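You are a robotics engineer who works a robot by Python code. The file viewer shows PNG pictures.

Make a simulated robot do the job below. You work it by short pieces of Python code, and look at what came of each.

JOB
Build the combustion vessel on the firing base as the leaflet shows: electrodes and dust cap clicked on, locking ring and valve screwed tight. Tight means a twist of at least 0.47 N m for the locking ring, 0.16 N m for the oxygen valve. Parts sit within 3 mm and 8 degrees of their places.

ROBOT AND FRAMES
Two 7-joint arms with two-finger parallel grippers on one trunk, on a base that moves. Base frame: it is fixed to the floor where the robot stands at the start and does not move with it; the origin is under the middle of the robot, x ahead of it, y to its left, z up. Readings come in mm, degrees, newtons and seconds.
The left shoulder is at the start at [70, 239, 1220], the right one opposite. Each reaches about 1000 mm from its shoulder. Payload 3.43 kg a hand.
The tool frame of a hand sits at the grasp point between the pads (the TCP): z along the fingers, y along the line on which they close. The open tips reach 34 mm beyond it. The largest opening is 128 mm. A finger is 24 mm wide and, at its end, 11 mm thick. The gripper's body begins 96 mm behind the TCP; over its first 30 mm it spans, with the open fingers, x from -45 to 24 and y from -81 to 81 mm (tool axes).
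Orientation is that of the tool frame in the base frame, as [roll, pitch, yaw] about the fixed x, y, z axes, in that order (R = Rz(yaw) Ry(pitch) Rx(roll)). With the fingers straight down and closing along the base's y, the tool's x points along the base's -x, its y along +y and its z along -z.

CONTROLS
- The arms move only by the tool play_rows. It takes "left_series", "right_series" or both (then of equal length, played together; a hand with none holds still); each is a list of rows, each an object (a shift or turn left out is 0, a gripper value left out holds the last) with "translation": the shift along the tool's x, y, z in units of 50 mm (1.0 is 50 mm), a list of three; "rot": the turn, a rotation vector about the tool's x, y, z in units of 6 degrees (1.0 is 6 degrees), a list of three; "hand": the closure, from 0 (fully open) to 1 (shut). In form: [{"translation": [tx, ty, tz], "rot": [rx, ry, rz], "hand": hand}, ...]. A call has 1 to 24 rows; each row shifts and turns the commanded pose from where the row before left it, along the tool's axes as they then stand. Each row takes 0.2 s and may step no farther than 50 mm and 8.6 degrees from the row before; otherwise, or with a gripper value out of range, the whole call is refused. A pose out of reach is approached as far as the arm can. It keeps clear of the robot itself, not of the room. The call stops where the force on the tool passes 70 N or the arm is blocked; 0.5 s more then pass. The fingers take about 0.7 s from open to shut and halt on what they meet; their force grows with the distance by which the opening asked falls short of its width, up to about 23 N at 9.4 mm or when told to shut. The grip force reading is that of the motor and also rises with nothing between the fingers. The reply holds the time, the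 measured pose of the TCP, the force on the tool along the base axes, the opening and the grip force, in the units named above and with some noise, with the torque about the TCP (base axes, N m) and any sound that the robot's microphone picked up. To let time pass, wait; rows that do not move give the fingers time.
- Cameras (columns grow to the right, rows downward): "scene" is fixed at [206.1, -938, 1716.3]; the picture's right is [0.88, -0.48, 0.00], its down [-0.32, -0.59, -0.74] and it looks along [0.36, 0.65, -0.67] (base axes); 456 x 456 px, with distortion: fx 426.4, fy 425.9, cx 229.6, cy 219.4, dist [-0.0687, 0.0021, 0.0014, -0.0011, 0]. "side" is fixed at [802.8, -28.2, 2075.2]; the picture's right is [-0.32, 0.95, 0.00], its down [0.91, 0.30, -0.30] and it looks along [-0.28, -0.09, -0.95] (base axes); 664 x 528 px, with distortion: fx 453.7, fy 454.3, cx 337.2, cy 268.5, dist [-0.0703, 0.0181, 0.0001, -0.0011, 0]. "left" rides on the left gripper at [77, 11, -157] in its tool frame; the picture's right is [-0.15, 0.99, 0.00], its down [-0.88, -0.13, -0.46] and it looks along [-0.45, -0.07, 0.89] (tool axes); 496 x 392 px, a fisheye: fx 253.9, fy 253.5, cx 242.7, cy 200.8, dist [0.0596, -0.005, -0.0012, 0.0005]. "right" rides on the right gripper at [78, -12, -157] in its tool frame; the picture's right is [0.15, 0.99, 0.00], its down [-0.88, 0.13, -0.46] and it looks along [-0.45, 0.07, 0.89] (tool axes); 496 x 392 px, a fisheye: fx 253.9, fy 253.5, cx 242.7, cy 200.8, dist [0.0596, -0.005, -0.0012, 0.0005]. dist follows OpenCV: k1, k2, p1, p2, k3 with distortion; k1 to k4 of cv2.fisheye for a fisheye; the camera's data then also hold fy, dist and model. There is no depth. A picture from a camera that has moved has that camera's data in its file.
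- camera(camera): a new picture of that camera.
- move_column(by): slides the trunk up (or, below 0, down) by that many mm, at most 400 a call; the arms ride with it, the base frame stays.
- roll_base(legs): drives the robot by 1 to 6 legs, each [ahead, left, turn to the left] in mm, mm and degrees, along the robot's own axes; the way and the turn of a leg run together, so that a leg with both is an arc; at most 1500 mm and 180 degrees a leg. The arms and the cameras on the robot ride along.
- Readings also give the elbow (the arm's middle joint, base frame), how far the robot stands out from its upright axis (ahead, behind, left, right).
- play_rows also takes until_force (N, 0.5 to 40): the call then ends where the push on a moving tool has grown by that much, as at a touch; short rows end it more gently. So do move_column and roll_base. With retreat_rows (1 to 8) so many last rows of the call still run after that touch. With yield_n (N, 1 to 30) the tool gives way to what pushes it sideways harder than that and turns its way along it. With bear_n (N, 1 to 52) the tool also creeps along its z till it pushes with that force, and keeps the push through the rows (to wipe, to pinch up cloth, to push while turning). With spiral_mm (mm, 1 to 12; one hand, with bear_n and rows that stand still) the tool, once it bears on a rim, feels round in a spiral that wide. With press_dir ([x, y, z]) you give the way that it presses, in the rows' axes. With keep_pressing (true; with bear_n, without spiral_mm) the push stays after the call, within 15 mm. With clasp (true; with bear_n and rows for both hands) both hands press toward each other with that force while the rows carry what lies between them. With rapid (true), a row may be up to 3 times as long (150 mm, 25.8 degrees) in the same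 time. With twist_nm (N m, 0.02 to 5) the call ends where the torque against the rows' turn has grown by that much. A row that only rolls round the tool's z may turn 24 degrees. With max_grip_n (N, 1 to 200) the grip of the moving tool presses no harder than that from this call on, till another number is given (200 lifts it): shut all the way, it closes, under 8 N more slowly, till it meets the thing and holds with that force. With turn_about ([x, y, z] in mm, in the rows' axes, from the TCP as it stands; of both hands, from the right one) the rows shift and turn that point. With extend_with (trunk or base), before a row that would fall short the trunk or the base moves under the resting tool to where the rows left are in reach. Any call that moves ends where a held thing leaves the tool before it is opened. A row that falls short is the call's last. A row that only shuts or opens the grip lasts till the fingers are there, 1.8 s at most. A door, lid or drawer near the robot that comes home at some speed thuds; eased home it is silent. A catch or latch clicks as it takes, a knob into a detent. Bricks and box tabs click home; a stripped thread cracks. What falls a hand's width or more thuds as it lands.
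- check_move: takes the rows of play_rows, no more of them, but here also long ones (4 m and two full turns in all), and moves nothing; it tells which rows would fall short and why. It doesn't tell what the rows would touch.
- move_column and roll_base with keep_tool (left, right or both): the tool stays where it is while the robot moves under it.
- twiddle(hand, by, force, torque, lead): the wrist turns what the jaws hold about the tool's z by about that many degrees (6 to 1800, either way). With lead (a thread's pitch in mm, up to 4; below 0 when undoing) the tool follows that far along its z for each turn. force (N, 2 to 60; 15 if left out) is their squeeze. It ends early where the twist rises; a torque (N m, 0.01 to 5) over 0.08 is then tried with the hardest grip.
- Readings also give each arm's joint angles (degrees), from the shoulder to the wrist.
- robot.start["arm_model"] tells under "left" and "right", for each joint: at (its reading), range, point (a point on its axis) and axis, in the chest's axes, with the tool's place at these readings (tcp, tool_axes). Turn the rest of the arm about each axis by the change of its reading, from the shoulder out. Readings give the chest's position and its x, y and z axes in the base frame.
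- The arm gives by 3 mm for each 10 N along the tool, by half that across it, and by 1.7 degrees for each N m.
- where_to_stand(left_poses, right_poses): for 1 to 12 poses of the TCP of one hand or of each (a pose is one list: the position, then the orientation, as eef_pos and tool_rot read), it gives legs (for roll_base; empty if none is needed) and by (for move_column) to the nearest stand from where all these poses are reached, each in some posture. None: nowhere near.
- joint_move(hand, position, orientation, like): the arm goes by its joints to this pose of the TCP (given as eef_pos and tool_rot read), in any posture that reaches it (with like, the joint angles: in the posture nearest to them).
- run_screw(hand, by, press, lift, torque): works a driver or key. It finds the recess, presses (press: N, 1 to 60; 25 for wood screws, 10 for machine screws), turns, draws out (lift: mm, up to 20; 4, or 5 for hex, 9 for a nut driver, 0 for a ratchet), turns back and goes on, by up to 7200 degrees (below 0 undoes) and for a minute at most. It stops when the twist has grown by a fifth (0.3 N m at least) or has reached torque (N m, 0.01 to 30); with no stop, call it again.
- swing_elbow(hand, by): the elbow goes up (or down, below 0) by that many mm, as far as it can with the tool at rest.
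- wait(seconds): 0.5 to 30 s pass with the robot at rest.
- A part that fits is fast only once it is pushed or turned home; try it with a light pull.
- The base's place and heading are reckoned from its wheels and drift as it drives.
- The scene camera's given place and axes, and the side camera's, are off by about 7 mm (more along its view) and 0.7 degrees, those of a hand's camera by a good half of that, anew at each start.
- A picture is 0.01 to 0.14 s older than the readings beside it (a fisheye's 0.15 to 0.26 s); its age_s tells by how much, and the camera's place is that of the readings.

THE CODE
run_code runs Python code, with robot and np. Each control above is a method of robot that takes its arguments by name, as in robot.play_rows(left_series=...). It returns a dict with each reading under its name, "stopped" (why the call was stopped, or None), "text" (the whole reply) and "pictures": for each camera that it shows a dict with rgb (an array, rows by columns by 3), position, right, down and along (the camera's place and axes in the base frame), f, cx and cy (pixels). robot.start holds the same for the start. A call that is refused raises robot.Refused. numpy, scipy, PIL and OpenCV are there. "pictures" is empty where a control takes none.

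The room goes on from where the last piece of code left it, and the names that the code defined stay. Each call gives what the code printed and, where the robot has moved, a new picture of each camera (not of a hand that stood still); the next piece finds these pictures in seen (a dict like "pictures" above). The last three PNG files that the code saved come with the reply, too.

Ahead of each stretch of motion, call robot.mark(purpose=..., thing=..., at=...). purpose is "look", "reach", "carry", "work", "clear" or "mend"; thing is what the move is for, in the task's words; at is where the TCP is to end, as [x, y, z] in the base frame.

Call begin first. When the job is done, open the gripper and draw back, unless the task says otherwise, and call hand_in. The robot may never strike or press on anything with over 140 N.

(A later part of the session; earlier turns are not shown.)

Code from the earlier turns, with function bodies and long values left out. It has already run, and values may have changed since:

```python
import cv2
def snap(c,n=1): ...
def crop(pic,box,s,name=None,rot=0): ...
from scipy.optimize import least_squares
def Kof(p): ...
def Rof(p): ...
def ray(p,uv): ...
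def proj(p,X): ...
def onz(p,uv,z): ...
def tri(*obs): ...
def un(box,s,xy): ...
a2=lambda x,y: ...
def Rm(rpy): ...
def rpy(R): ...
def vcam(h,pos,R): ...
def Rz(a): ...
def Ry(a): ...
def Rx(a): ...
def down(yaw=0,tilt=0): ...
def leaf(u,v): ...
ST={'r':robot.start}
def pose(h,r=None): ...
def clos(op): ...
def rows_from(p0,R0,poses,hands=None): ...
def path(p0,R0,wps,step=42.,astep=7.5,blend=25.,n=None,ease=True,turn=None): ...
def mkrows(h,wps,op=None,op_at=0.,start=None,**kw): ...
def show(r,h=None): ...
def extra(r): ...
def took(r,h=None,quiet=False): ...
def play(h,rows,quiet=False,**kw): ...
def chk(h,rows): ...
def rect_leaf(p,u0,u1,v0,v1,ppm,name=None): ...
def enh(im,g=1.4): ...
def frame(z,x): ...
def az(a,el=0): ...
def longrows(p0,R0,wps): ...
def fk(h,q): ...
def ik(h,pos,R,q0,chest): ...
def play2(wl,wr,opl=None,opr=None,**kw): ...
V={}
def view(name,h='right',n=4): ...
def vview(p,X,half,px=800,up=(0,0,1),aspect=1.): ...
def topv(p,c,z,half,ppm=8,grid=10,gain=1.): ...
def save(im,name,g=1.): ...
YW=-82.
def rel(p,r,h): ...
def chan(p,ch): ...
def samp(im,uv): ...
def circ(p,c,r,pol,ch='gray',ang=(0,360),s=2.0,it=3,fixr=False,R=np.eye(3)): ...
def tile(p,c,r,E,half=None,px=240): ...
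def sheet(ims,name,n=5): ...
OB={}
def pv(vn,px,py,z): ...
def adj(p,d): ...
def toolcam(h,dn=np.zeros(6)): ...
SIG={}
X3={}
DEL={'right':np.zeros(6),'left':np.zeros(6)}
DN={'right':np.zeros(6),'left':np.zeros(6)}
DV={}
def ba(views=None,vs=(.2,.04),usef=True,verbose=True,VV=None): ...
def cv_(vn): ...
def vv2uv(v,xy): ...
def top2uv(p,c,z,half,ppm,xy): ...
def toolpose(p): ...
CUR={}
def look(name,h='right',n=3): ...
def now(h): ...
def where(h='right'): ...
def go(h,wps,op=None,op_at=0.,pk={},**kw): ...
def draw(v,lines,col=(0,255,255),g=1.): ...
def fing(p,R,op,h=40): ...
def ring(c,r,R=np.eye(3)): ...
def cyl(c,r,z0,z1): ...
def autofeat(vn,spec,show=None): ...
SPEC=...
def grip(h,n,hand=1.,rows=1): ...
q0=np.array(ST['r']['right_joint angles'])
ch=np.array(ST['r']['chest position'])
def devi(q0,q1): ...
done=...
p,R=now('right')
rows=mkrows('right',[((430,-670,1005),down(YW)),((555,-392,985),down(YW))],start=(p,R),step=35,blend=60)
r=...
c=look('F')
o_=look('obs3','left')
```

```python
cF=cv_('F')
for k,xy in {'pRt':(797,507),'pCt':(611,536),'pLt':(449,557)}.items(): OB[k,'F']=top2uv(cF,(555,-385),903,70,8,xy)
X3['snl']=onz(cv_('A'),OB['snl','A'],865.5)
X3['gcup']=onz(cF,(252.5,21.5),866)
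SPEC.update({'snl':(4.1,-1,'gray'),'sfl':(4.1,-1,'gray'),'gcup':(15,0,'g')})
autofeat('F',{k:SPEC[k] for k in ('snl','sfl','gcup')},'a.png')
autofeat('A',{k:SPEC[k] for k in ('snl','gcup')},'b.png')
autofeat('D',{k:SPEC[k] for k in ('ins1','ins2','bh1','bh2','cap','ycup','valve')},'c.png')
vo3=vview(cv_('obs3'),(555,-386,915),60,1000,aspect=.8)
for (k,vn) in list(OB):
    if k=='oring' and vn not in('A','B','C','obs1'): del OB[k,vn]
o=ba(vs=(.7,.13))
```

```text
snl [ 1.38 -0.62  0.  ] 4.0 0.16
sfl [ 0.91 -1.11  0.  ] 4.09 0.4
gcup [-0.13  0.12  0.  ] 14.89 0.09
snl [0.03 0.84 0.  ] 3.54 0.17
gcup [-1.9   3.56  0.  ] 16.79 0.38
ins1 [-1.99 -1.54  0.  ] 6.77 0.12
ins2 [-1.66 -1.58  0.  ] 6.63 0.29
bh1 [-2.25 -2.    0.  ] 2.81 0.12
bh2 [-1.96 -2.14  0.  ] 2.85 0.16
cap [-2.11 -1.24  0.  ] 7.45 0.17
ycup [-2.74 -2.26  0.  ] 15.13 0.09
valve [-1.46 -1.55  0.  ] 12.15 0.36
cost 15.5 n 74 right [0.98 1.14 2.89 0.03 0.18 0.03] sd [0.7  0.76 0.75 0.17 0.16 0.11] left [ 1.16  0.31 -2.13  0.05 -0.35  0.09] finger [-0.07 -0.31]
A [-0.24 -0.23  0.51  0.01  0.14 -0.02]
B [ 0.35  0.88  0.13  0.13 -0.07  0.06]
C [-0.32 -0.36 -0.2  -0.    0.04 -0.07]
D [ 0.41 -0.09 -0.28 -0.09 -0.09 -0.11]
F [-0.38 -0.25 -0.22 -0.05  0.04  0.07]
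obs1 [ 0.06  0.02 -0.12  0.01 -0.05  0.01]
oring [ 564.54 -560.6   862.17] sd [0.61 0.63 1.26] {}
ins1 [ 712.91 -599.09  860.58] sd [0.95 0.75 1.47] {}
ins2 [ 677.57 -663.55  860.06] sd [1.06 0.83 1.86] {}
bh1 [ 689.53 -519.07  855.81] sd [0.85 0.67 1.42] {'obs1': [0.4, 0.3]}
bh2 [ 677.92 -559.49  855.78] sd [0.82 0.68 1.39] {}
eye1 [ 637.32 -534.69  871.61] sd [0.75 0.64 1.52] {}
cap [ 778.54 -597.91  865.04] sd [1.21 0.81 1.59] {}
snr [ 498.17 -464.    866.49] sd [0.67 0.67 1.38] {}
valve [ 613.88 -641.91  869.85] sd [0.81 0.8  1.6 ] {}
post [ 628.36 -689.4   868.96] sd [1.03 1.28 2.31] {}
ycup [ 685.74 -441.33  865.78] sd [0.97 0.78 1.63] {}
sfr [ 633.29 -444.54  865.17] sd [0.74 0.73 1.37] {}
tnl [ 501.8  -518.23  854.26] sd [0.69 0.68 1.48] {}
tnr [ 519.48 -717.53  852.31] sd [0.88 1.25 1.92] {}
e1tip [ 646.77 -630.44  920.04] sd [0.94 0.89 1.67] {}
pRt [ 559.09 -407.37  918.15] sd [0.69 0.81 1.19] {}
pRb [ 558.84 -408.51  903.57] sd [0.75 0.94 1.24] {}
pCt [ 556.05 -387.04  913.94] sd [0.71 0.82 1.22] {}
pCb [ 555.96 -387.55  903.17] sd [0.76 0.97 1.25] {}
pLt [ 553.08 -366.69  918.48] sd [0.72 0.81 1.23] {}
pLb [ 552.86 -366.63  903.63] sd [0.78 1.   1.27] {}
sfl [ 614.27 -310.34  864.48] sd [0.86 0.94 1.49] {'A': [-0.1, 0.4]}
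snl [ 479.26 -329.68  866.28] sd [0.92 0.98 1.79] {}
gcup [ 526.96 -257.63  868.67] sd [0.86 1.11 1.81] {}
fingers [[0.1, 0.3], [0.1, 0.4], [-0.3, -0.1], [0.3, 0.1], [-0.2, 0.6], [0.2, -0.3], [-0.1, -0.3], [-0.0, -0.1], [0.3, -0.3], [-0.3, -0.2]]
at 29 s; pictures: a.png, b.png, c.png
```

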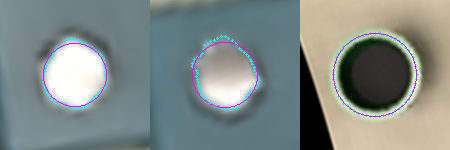

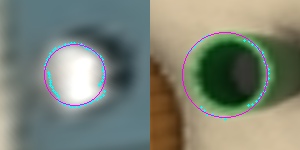

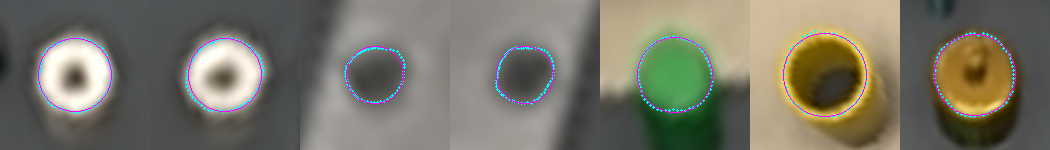

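```python
def mount(h): return adj(toolcam(h,DN[h]),DEL[h])
def truetool(vn):
    c=cv_(vn); m=mount(V[vn]['hand']); R=Rof(c).T@Rof(m); return c['position']-R@m['position'],R
BIAS={'right':np.zeros(6),'left':np.zeros(6)}
def now(h):
    if h not in CUR or CUR[h][1]!=ST['r']['time_s']:
        p=dict(robot.camera(camera=h)['pictures'][h]); p['hand']=h; CUR[h]=(toolpose(adj(p,BIAS[h])),ST['r']['time_s'])
    return CUR[h][0]
def use(vn):
    h=V[vn]['hand']; BIAS[h]=DV.get(vn,np.zeros(6)).copy(); CUR[h]=(truetool(vn),ST['r']['time_s']); return CUR[h][0]
p,R=use('F'); where()
cF=cv_('F')
for zt in (28,30,32):
    z=(p+R@[0,0,zt])[2]; cc,r_,e,E=circ(cF,[556.5,-387,z],32.3,0,'red',s=3,ang=[(50,140),(230,320)]); print('ring in tool',(cc-p)@R,r_,e)
BC=np.array([556.15,-387.1])
bc,r_,e,E=circ(cF,[*BC,903],27.5,0,'gray',ang=[(-80,25),(185,260)]) ; 
f=dict(cF); f['f64']=-cF['f64']; bc,r_,e,E=circ(f,[*BC,903],27.5,0,'gray',ang=[(-80,25),(185,260)]); print('boss',bc,r_,e)
vo3=vview(cv_('obs3'),(555,-386,915),60,1000,aspect=.8)
draw(vo3,fing(p,R,69)+[ring(p+R@[.2,0,30.8],32.3,R)]+cyl(BC,28,891,903)+cyl(BC,41,891,865),g=1.6).save('a.png')
print(V['obs3']['position'],V['obs1']['position'])
```

```text
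right TCP by camera [ 555.98 -386.58  968.04] tilt/yaw [  0.07  -0.07 -81.75] reading-cam [ 1.92 -0.92  1.66]
ring in tool [ 1.72  0.1  28.  ] 31.561728811462988 0.1979130990835305
ring in tool [ 0.93  0.23 30.  ] 31.884029783787966 0.17333827592051193
ring in tool [ 0.08  0.35 32.  ] 32.26356866420608 0.171430311606251
boss [ 556.15 -387.1   903.  ] 27.5 9.0
[ 603.1 -149.  1030.6] [ 604.6 -150.2 1030.9]
at 29 s; pictures: a.png
```

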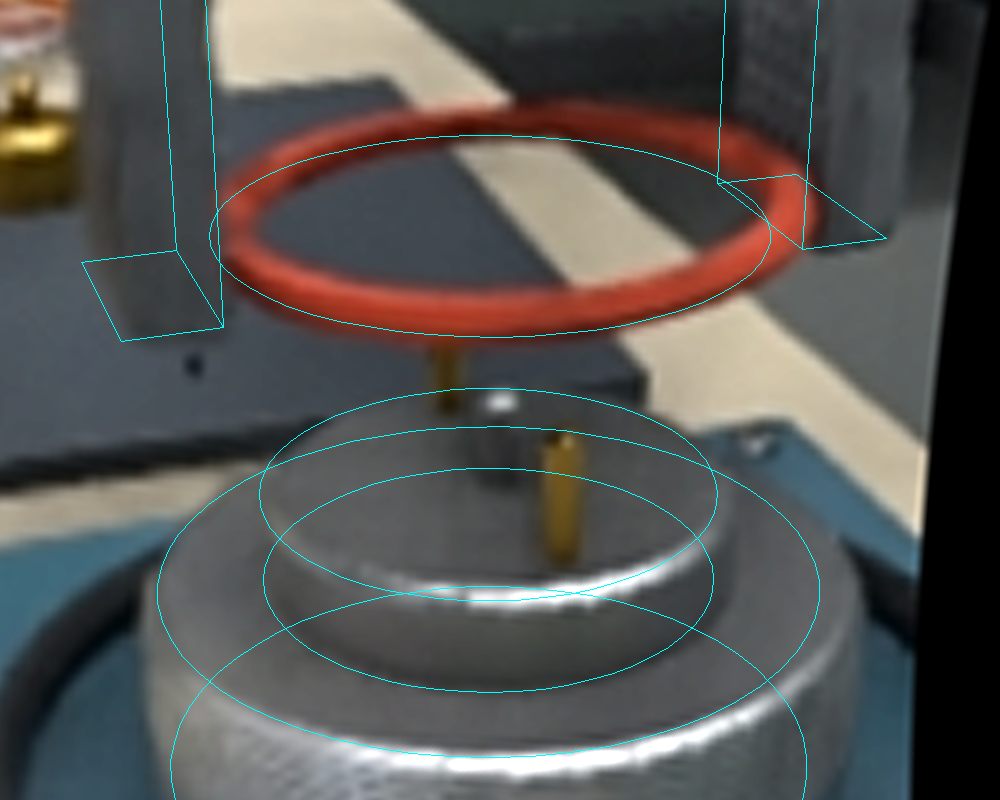

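```python
def patch_shift(ref,new,X,half=7,n=(0,0,1),rng=5):
    """where the ref-view patch round X shows in the new view (uv), and the match score"""
    u0=proj(new,X)[0]; H,W=new['rgb'].shape[:2]; m=half+rng+1
    if not(m<u0[0]<W-m and m<u0[1]<H-m): return None,0
    k=4; g=np.arange(-half*k,half*k+1)/k; uv=np.stack(np.meshgrid(g,g),-1).reshape(-1,2)+u0
    d=ray(new,uv); n=np.array(n,float); t=((np.array(X)-new['position'])@n)/(d@n); q=proj(ref,new['position']+d*t[:,None]).astype(np.float32).reshape(len(g),len(g),2)
    if q.min()<1 or q[...,0].max()>W-2 or q[...,1].max()>H-2: return None,0
    T=cv2.remap(ref['f64'].astype(np.float32),q[...,0],q[...,1],cv2.INTER_CUBIC)
    G=np.arange(-(half+rng)*k,(half+rng)*k+1)/k; q=(np.stack(np.meshgrid(G,G),-1)+u0).astype(np.float32)
    I=cv2.remap(new['f64'].astype(np.float32),q[...,0],q[...,1],cv2.INTER_CUBIC)
    s=cv2.matchTemplate(I,T,cv2.TM_CCOEFF_NORMED); j,i=np.unravel_index(s.argmax(),s.shape)
    if not(0<i<s.shape[1]-1 and 0<j<s.shape[0]-1): return None,0
    di=(s[j,i-1]-s[j,i+1])/(2*(s[j,i-1]-2*s[j,i]+s[j,i+1])); dj=(s[j-1,i]-s[j+1,i])/(2*(s[j-1,i]-2*s[j,i]+s[j+1,i]))
    return u0+np.array([i+di,j+dj])/k-rng,float(s[j,i])
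def pnp(vn,pts,sig=(.8,.13),d0=None):
    h=V[vn]['hand']; X=np.array([a for a,b,c in pts]); U=np.array([b for a,b,c in pts]); s=np.array([c for a,b,c in pts])[:,None]
    def f(d):
        r_=((proj(adj(adj(V[vn],d),DEL[h]),X)-U)/s).ravel(); r_=np.sign(r_)*np.sqrt(4*np.log1p(r_**2/4))
        return np.r_[r_,d/np.array([sig[0]]*3+[sig[1]]*3)]
    o=least_squares(f,np.zeros(6) if d0 is None else d0); DV[vn]=o.x; e=np.linalg.norm(proj(cv_(vn),X)-U,axis=1); return e
cO=cv_('obs1')
vo=vview(cO,(556,-387,885),10,10)
LMO=[X3[k] for k in ('snr','sfr','sfl','tnl','ycup')]+[onz(cO,uv,z) for uv,z in [((398,111),862),((371,211),876),((305,205),853),((302,124),862),((476,196),866),((470,150),866),((352,80),864),((335,108),864),((322,35),889),((305,75),889)]]
def locobs(vn,ref='obs1'):
    DV[vn]=DV[ref].copy(); pts=[]
    for X in LMO:
        uv,s=patch_shift(cv_(ref),cv_(vn),X,n=ray(cv_(ref),proj(cv_(ref),X))[0])
        if uv is not None and s>.9: pts.append((X,uv,.15))
    e=pnp(vn,pts,(1.,.15),DV[ref]); print(vn,'n',len(pts),'res',np.round(np.median(e),2),np.round(e.max(),2),'dv',DV[vn],'pos',cv_(vn)['position']); return cv_(vn)
print(cO['position'])
locobs('obs0'); locobs('obs2'); o3=locobs('obs3')
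vo3=vview(o3,(556,-387,915),60,1000,aspect=.8)
draw(vo3,fing(p,R,69)+[ring(p+R@[.6,0.2,30.],32.3,R)]+cyl(BC,28,891,903)+cyl(BC,42,891,865),g=1.6).save('a.png')
```

```text
[ 604.32 -147.71 1030.31]
obs0 n 15 res 0.18 3.52 dv [ 0.48  0.08 -1.19 -0.03 -0.05  0.02] pos [ 603.86 -146.9  1030.27]
obs2 n 15 res 0.11 0.8 dv [ 0.51  0.19 -0.14  0.02 -0.05  0.03] pos [ 604.35 -147.71 1030.15]
obs3 n 15 res 0.19 1.41 dv [ 0.65  1.31  0.78 -0.03 -0.02  0.08] pos [ 604.42 -146.77 1029.62]
at 29 s; pictures: a.png
```

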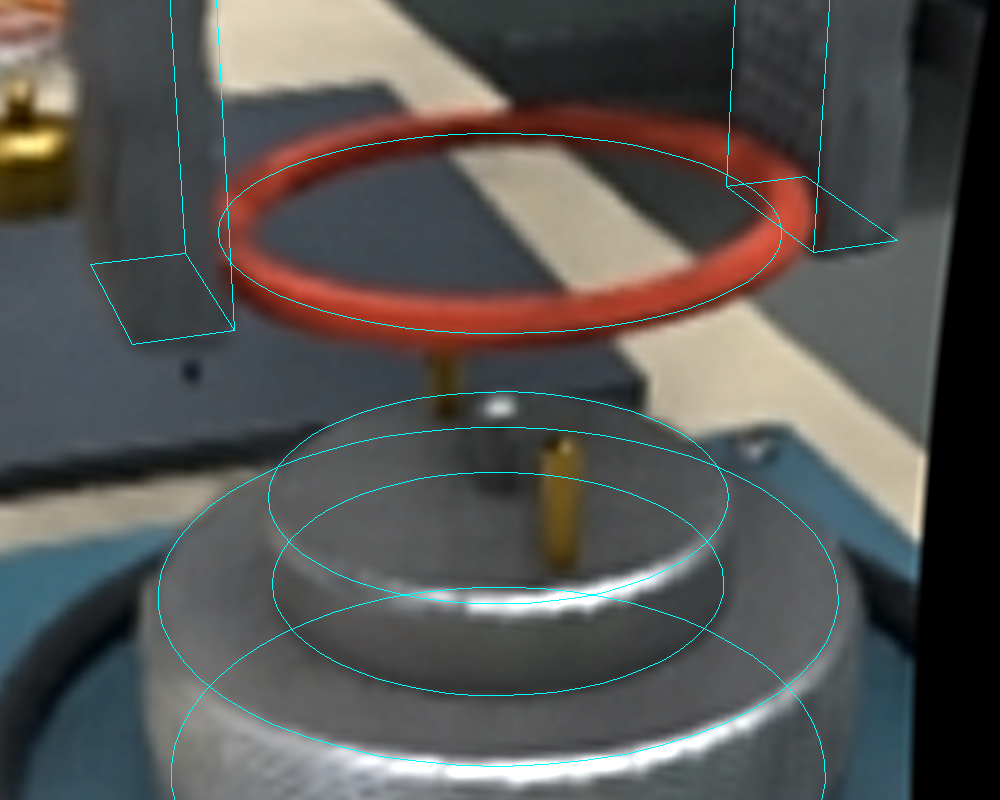

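```python
def downrows(d,step=3.,dirn=(0,0,1)):
    n=int(np.ceil(d/step)); return [{'translation':[float(x)*d/n/50 for x in dirn]}]*n
Rw=down(YW); off=np.array([1.4,.1,28.7])
def tcp_for(X,off,R=Rw): return np.array(X,float)-R@np.array(off,float)
t1=tcp_for([*BC,905],off)
robot.mark(purpose='carry',thing='sealing ring',at=list(tcp_for([*BC,895],off)))
rows=mkrows('right',[(tcp_for([*BC,925],off),Rw),(t1,Rw)],start=now('right'),step=9,ease=False)+downrows(12,2.)
r=play('right',rows,until_force=3); where()
c=look('G'); look('obs4','left'); o4=locobs('obs4')
topv(c,(555,-385),893,60,8,10,1.0).save('a.png')
save(vview(o4,(556,-387,900),60,1000,aspect=.7),'b.png',1.6)
```

```text
right t 31.2 pos [556.3, -388.0, 933.0] rot [179.7, 0.0, 97.7] F [1.1, 0.5, -1.7] T [-0.02, 0.0, -0.02] op 68.5 g 10.5
STOPPED stopped in row 8 (right hand): the force on the tool changed by as much as was asked; the commanded pose now lies on the row's line, as far along as the tool got
  >> right joints allow a turn about the tool's z of: [190.0, -150.0] | stopped in row 8 (right hand): the force on the tool changed by as much as was asked; the commanded pose now lies on the row's line, as far along as the tool got
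right TCP by camera [ 553.66 -386.28  932.48] tilt/yaw [  0.02  -0.04 -82.18] reading-cam [ 2.64 -1.72  0.52]
obs4 n 12 res 0.14 4.05 dv [ 0.19  0.91  0.99  0.   -0.11 -0.07] pos [ 604.15 -147.21 1029.81]
at 31 s; pictures: scene, right, side, a.png, b.png
```

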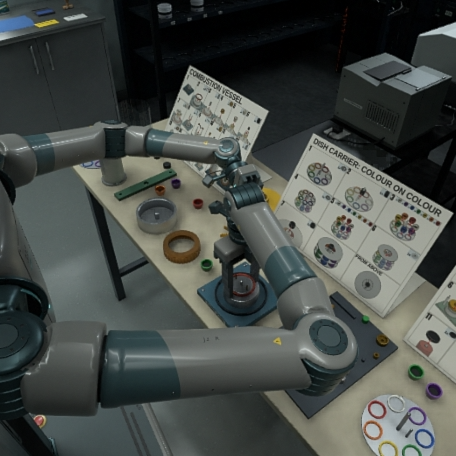

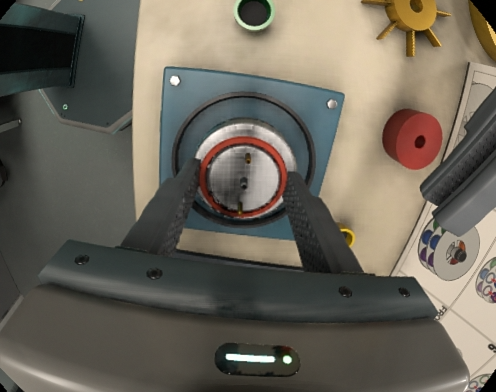

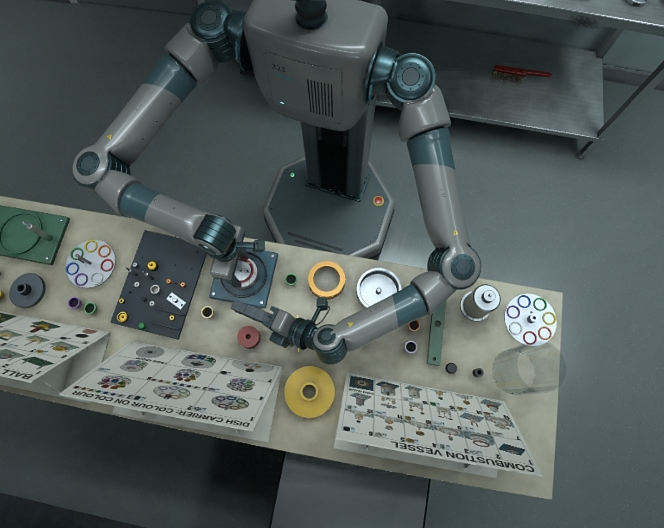

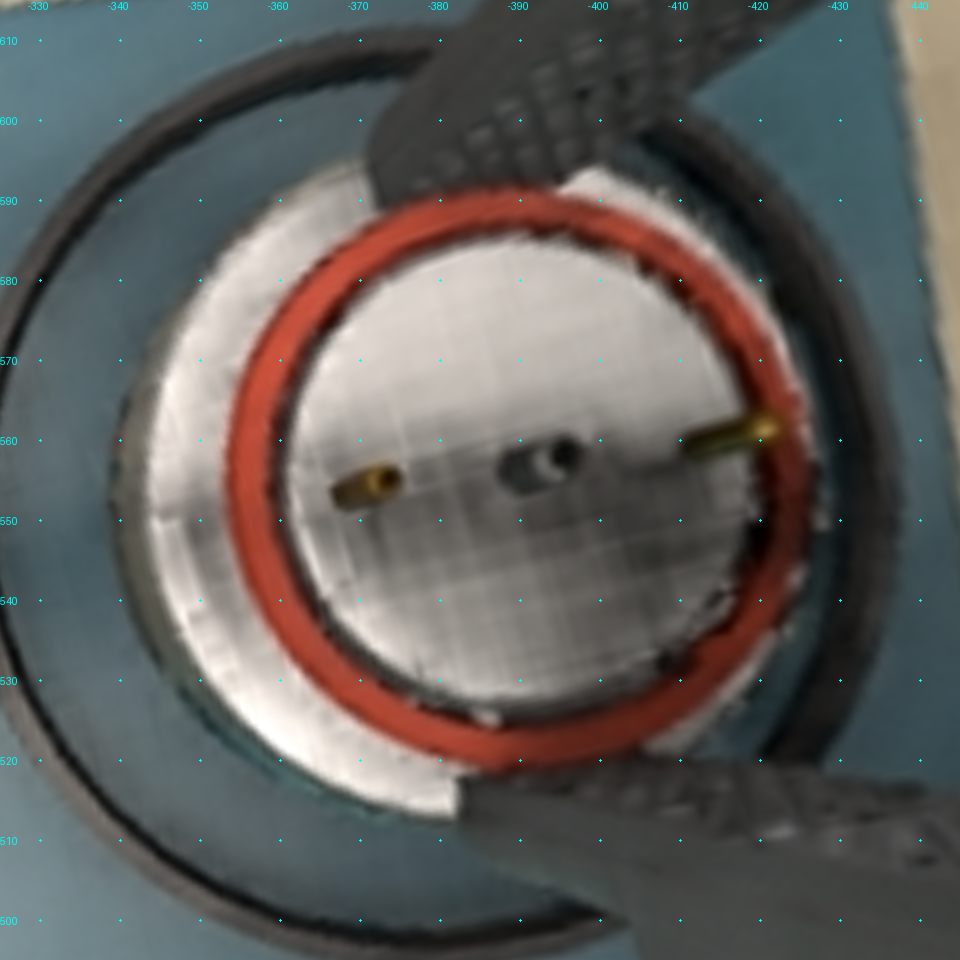

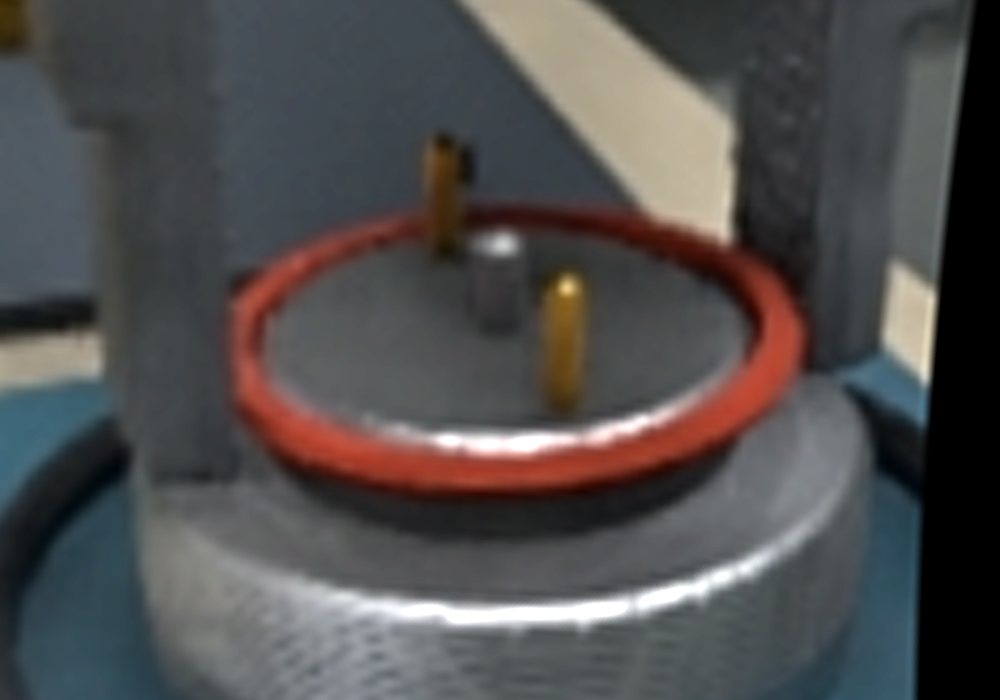

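```python
def occluded(vn,uv,extra=10):
    h=V[vn]['hand']; m=mount(h); op=V[vn].get('op',128); M=np.zeros((392,496),np.uint8)
    for s in (-1,1):
        pts=[(x,s*(op/2+t),z) for x in (-13,13) for t,z in ((-1,35),(12,35),(20,0),(30,-96),(-1,-96))]
        cv2.fillConvexPoly(M,cv2.convexHull(proj(m,pts).astype(np.int32)),1)
    cv2.fillPoly(M,[np.array([(0,235),(70,235),(250,262),(430,270),(496,270),(496,392),(0,392)] if h=='right' else [(0,275),(60,270),(250,258),(425,230),(496,230),(496,392),(0,392)])],1)
    if V[vn].get('held'): cv2.circle(M,(244,180),int(V[vn]['held']),1,-1)
    M=cv2.dilate(M,np.ones((2*extra+1,2*extra+1),np.uint8)); u,v=np.clip(np.round(uv).astype(int),0,[495,391]); return M[v,u]>0
def plate(a,b,z): return np.r_[BC+(Rz(8.1)@[a,b,0])[:2],z]
cF=cv_('F'); V['F']['held']=46; V['G']['held']=46
LMB=[X3[k] for k in ('snl','sfl','snr','sfr')]+[plate(s*78,t*78,863) for s in(-1,1) for t in(-1,1)]+[X3['gcup']+[a,b,0] for a,b in((0,-15),(15,0),(-15,0))]+[plate(65*np.cos(a),65*np.sin(a),867) for a in np.radians([0,30,60,90,120,150,180,210,330])]
def locr(vn,refs,LM,half=7,quiet=False):
    DV[vn]=BIAS[V[vn]['hand']].copy()
    for it in range(2):
        pts=[]
        for X in LM:
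            if occluded(vn,proj(cv_(vn),X)[0],half): continue
            for ref in refs:
                if occluded(ref,proj(cv_(ref),X)[0],half): continue
                uv,s=patch_shift(cv_(ref),cv_(vn),X,half=half,rng=5 if it==0 else 2)
                if uv is not None and s>.88: pts.append((X,uv,.2)); break
        if len(pts)<3: print('few landmarks',len(pts)); return cv_(vn)
        e=pnp(vn,pts,d0=DV[vn])
    if not quiet: print(vn,'n',len(pts),'res',np.round(np.median(e),2),np.round(e.max(),2),'dv',DV[vn])
    return cv_(vn)
cG=locr('G',['F'],LMB); p,R=use('G'); where()
cc,r_,e,E=circ(cG,p+R@off,32.3,0,'red',s=3,ang=[(50,140),(230,320)]); print('ring',cc,(cc-p)@R,r_,e)
v=vview(cG,[*BC,903],45,900,up=(1,0,0)); draw(v,[ring([*BC,903],28),ring([*BC,891],43)]+cyl(X3['pRt'],2,903,920)+cyl(X3['pLt'],2,903,920)+cyl(BC,3,903,916)).save('a.png')
v=vview(o4,(556,-387,900),50,1000,aspect=.7); draw(v,fing(p,R,70)+[ring(p+R@off,32,R)]+cyl(BC,28,891,903),g=1.6).save('b.png')
```

```text
G n 11 res 0.23 2.24 dv [ 0.67  0.65  1.78  0.13 -0.03 -0.02]
right TCP by camera [ 555.48 -388.04  931.36] tilt/yaw [  0.14  -0.2  -82.23] reading-cam [0.82 0.04 1.64]
ring [ 555.23 -387.13  902.66] [ 1.04 -0.2  28.7 ] 32.06022220425111 0.23726054925239082
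at 31 s; pictures: a.png, b.png
```

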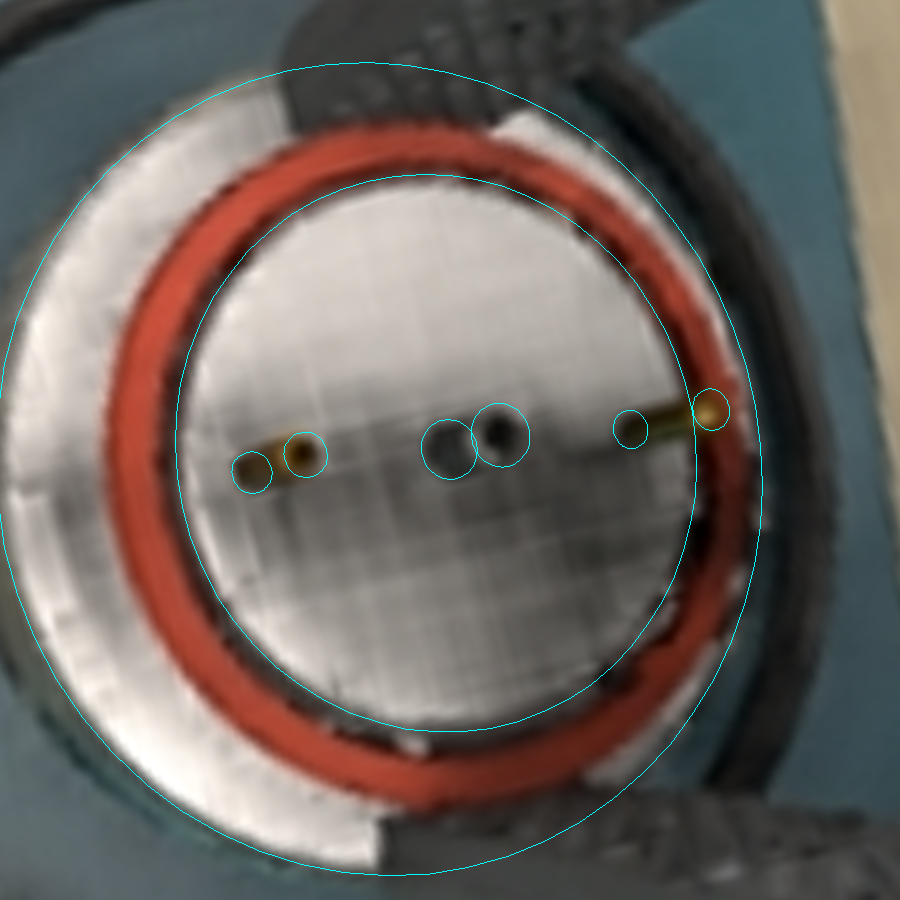

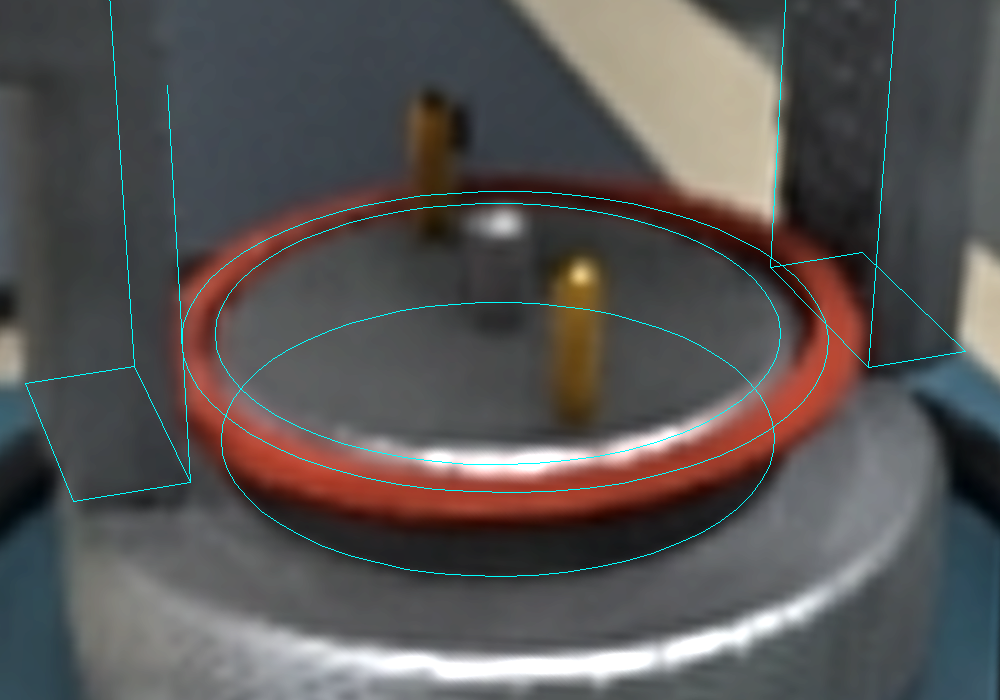

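```python
def wrow(d,R=None,**k):
    R=now('right')[1] if R is None else R
    return dict({'translation':[float(x) for x in R.T@np.array(d,float)/50]},**k)
rows=[wrow([1.2,0,0],R)]+downrows(9,1.5)
r=play('right',rows,until_force=4)
look('H'); V['H']['held']=46; cH=locr('H',['G'],LMB); p,R=use('H'); where()
look('obs5','left'); o5=locobs('obs5')
v=vview(o5,(556,-387,900),50,1000,aspect=.7); draw(v,fing(p,R,70)+cyl(BC,29,891,903),g=1.6).save('b.png')
```

```text
right t 33.1 pos [556.6, -387.9, 929.0] rot [179.8, 0.0, 97.7] F [1.3, -0.5, -0.1] T [-0.01, -0.03, 0.01] op 68.5 g 11.2
STOPPED stopped in row 7 (right hand): the force on the tool changed by as much as was asked; the commanded pose now lies on the row's line, as far along as the tool got
  >> right joints allow a turn about the tool's z of: [190.0, -150.0] | stopped in row 7 (right hand): the force on the tool changed by as much as was asked; the commanded pose now lies on the row's line, as far along as the tool got
H n 11 res 0.11 0.84 dv [-0.15  0.32  0.2   0.05  0.04 -0.01]
right TCP by camera [ 555.68 -388.35  928.14] tilt/yaw [  0.01  -0.1  -82.18] reading-cam [0.92 0.45 0.86]
obs5 n 13 res 0.14 1.51 dv [ 0.07  0.95  0.77 -0.01 -0.13 -0.07] pos [ 604.09 -147.13 1029.87]
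at 33 s; pictures: scene, right, side, b.png
```

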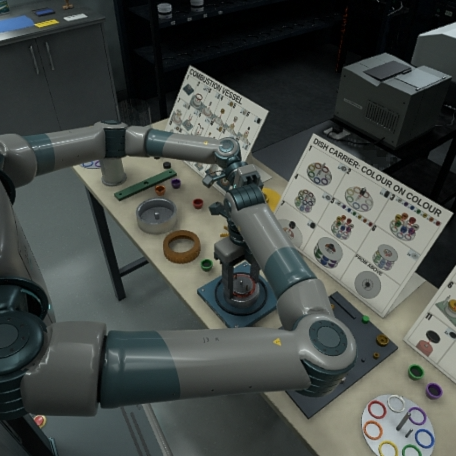

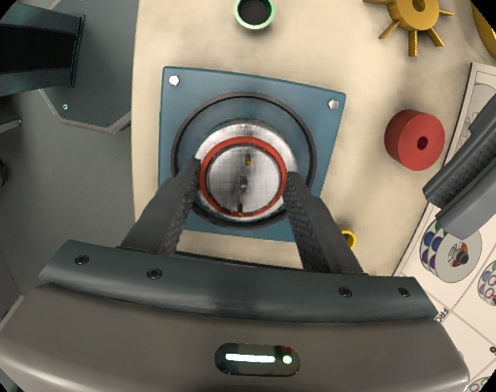

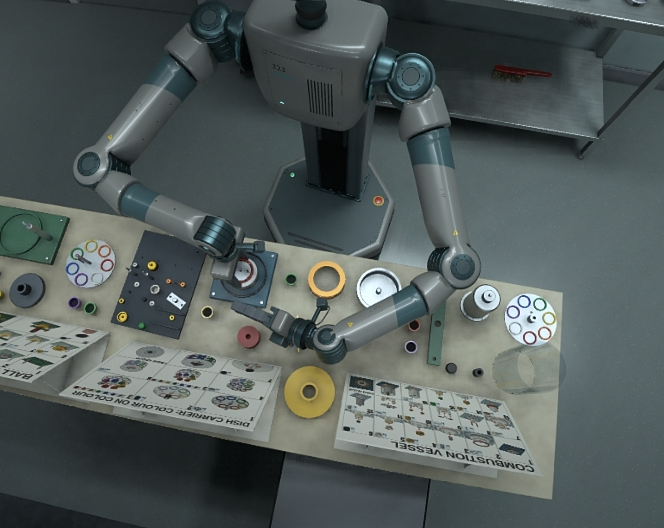

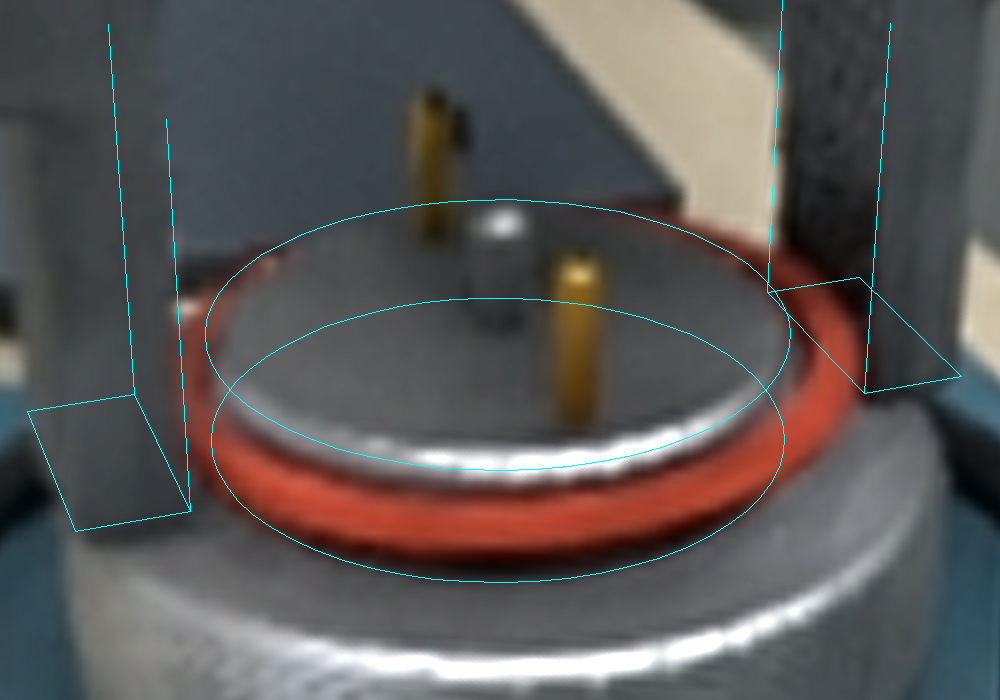

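```python
TIP=35.3
robot.mark(purpose='clear',thing='sealing ring',at=[556,-388,975])
r=play('right',[{'hand':clos(77)},{}],quiet=True)
pP=np.array([622,-690,968.])
robot.mark(purpose='reach',thing='steel post',at=list(pP))
p,R=now('right')
rows=mkrows('right',[(p+[0,0,55],R),((590,-560,990),down(-105)),(pP,down(-132))],start=(p,R),op=40,op_at=1.3,blend=25)
r=play('right',rows)
look('I'); look('obs6','left'); o6=locobs('obs6'); where()
v=vview(o6,(556,-387,900),50,900,aspect=.7); draw(v,cyl(BC,29,892,903),g=1.6).save('b.png')
topv(cv_('I'),(660,-640),865,100,6,20,1.3).save('a.png')
```

```text
right t 37.6 pos [623.4, -688.8, 969.1] rot [-179.9, -0.2, 48.2] F [-0.4, 0.5, 0.6] T [0.0, 0.02, 0.0] op 39.6 g 0.1
  >> right joints allow a turn about the tool's z of: [170.0, -160.0]
obs6 n 14 res 0.16 1.18 dv [ 0.91  1.13  1.03 -0.02 -0.03  0.02] pos [ 604.   -147.67 1030.38]
right TCP by camera [ 622.88 -688.86  968.59] tilt/yaw [  -0.23    0.15 -131.69] reading-cam [0.52 0.06 0.51]
at 38 s; pictures: scene, right, side, b.png, a.png
```

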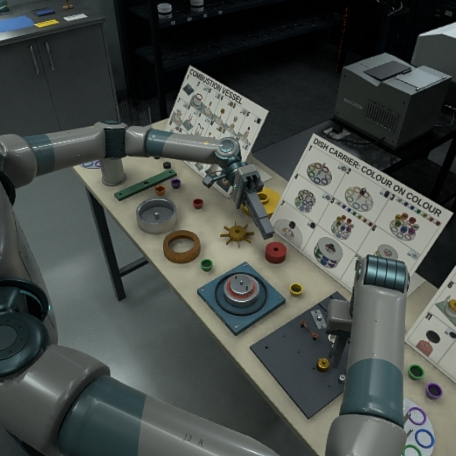

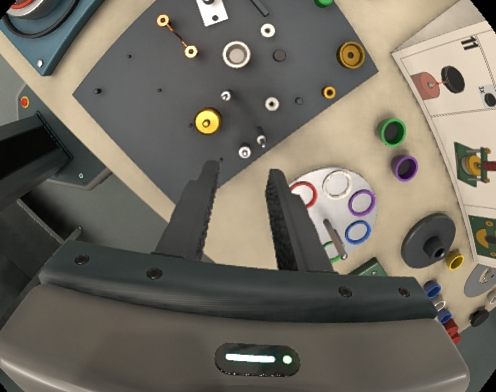

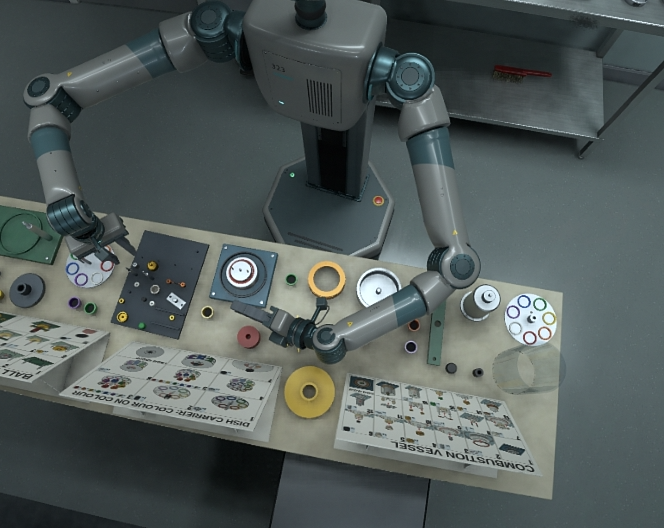

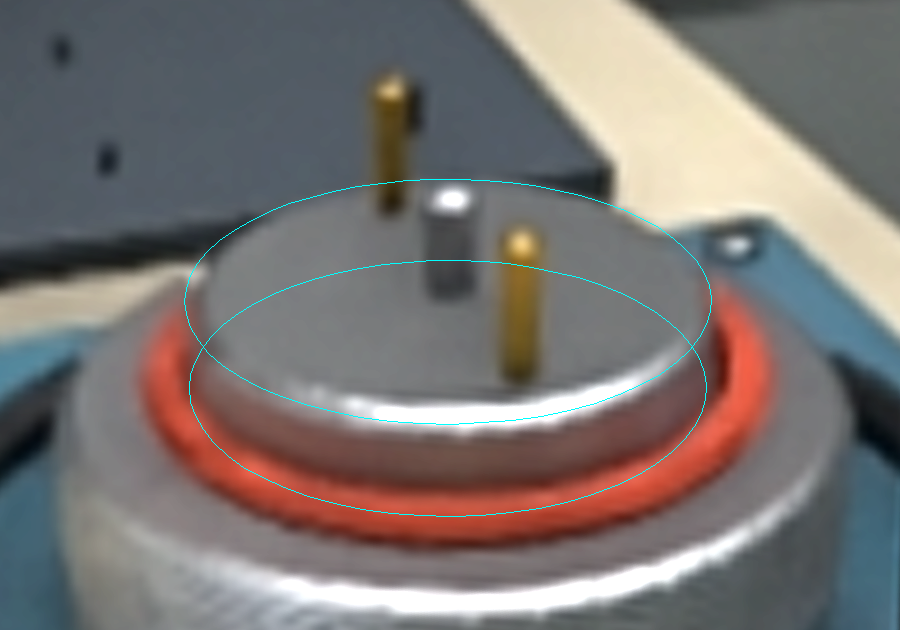

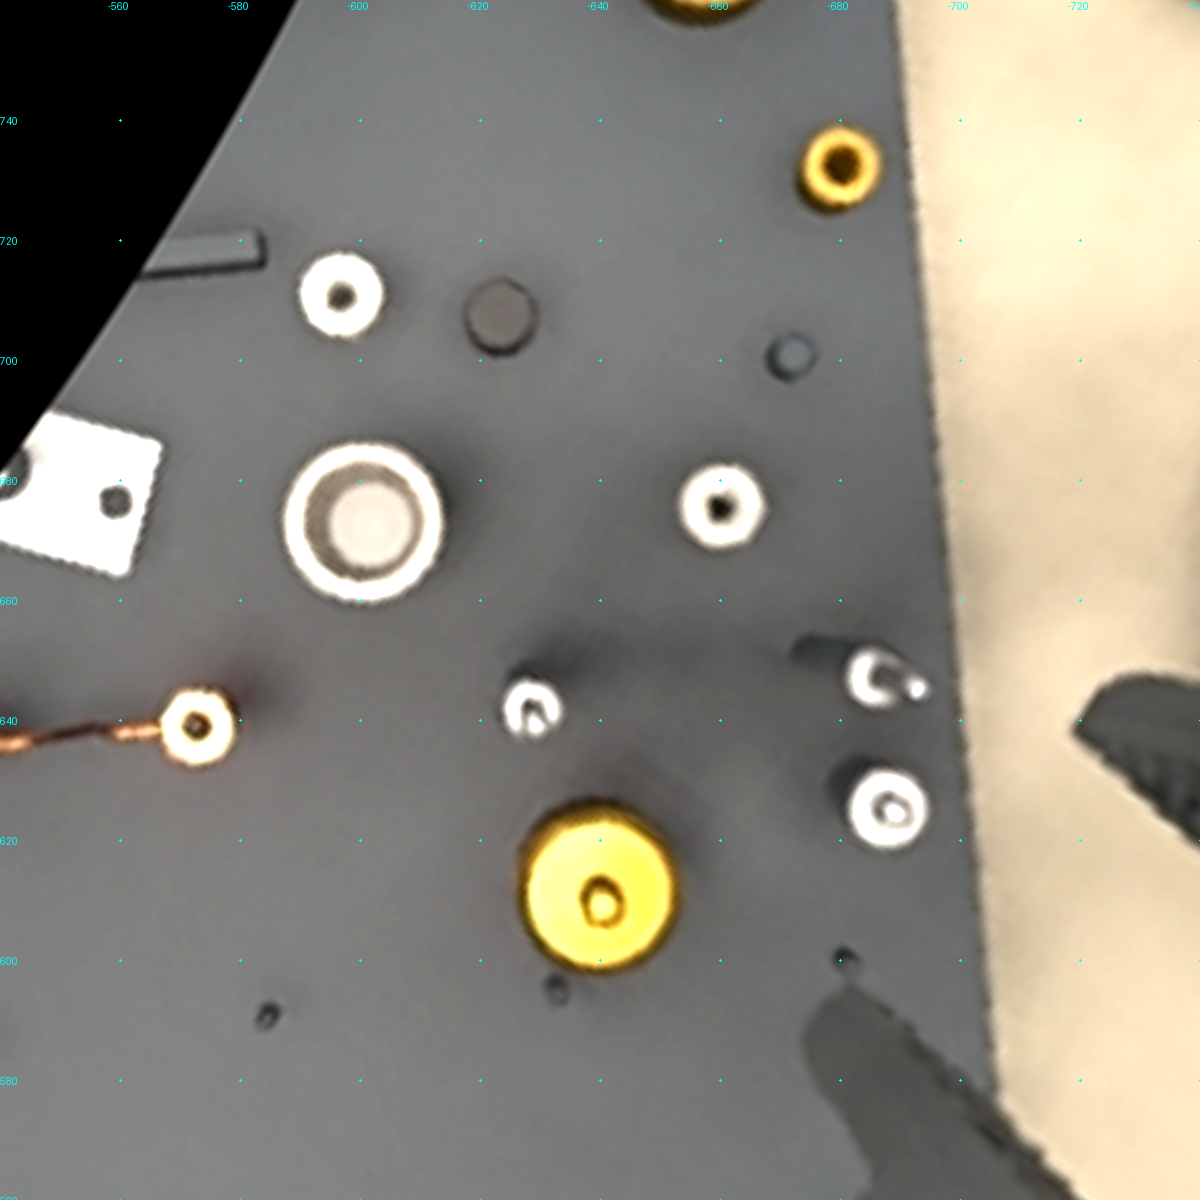

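```python
cI=cv_('I'); cA=cv_('A')
I_=lambda x,y: top2uv(cI,(660,-640),865,100,6,(x,y))
A_=lambda x,y: proj(V['A'],pv('A',x,y,875))[0]
init={'cruc':(I_(363,522),A_(629,456)),'pellet':(I_(501,315),A_(716,331)),'sl2':(I_(841,165),A_(938,235)),'eye2':(I_(198,726),A_(522,586)),'holder':((351,54.5),A_(852,73)),
'e1sh':(I_(532,709),A_(739,530)),'e2sh':(I_(877,678),A_(958,510)),'e2tip':(I_(916,687),A_(979,472)),'post':(I_(888,809),A_(968,639))}
for k,(a,b) in init.items():
    X3[k],e=tri((cI,np.array(a,float)),(cA,b)); print(k,X3[k],e)
OB['e2tip','I']=init['e2tip'][0]; OB['e2tip','A']=init['e2tip'][1]; SIG['e2tip']=.4
SPEC.update({'cruc':(13,-1,'gray'),'pellet':(5.7,-1,'red'),'sl2':(3,1,'r'),'eye2':(2.5,1,'r'),'holder':(13.5,-1,'yel'),'e1sh':(4.2,-1,'gray'),'e2sh':(4.2,-1,'gray')})
X3['tnl']; 
def autofeat2(vn,keys,show):
    ims=[]; c_=cv_(vn)
    for k in keys:
        r0,pol,ch=SPEC[k]; c=X3[k]
        c,r_,e,E=circ(c_,c,r0,pol,ch,s=2.6 if r0>4 else 1.8,fixr=True,it=2); c,r_,e,E=circ(c_,c,r0,pol,ch,s=1.3)
        if E is None or e>.5: print('skip',k,e); continue
        OB[k,vn]=proj(c_,c)[0]; ims.append(tile(c_,c,r_,E,px=120)); print(vn,k,c-X3[k],round(r_,2),round(e,2))
    return ims
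DV['I']=np.zeros(6)
ims=autofeat2('I',['ins1','ins2','bh2','eye1','eye2','valve','post','cruc','pellet','sl2','holder','e1sh','e2sh'],None)
ims+=autofeat2('A',['eye2','cruc','pellet','sl2','holder','e1sh','e2sh'],None)
ims+=autofeat2('D',['cruc','pellet','post','holder'],None)
sheet(ims,'a.png',10)
crop(V['I'],(60,70,100,110),20,'b.png')
```

```text
cruc [ 672.44 -602.76  875.27] [1.3, 0.9]
pellet [ 706.82 -624.65  867.98] [1.1, 0.8]
sl2 [ 732.48 -681.44  865.16] [1.2, 0.8]
eye2 [ 639.93 -576.51  876.62] [1.1, 0.8]
holder [ 768.19 -658.12  873.66] [1.5, 1.0]
e1sh [ 645.11 -629.21  902.61] [1.0, 0.7]
e2sh [ 649.58 -678.64  902.15] [1.1, 0.8]
e2tip [ 649.99 -678.4   924.25] [1.1, 0.8]
post [ 626.7  -686.72  875.35] [1.1, 0.9]
I ins1 [-1.23  2.67  0.  ] 6.75 0.13
I ins2 [-1.74  2.61  0.  ] 6.74 0.15
I bh2 [-1.25  2.58  0.  ] 2.99 0.14
I eye1 [-1.71  2.61  0.  ] 2.35 0.14
I eye2 [0.21 1.32 0.  ] 2.25 0.14
I valve [-1.79  2.29  0.  ] 11.61 0.14
I post [0.02 1.18 0.  ] 5.93 0.15
I cruc [0.2  1.21 0.  ] 12.44 0.01
I pellet [0.23 1.32 0.  ] 5.34 0.28
I sl2 [-0.09  1.11  0.  ] 3.21 0.15
I holder [0.81 1.03 0.  ] 13.34 0.14
I e1sh [0.17 0.91 0.  ] 3.73 0.16
I e2sh [0.06 0.99 0.  ] 3.98 0.14
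A eye2 [-0.16 -1.03  0.  ] 2.46 0.28
A cruc [-0.16 -0.84  0.  ] 12.55 0.26
A pellet [-0.07 -0.78  0.  ] 5.76 0.29
A sl2 [ 0.04 -0.99  0.  ] 3.15 0.28
A holder [-1.12 -1.49  0.  ] 13.44 0.29
A e1sh [ 0.27 -1.01  0.  ] 4.17 0.13
A e2sh [ 0.47 -1.01  0.  ] 4.29 0.16
D cruc [-2.36 -1.59  0.  ] 12.56 0.16
D pellet [-2.94 -1.07  0.  ] 5.1 0.34
D post [-2.37 -1.74  0.  ] 5.92 0.4
D holder [-4.76 -2.44  0.  ] 13.51 0.43
at 38 s; pictures: a.png, b.png
```

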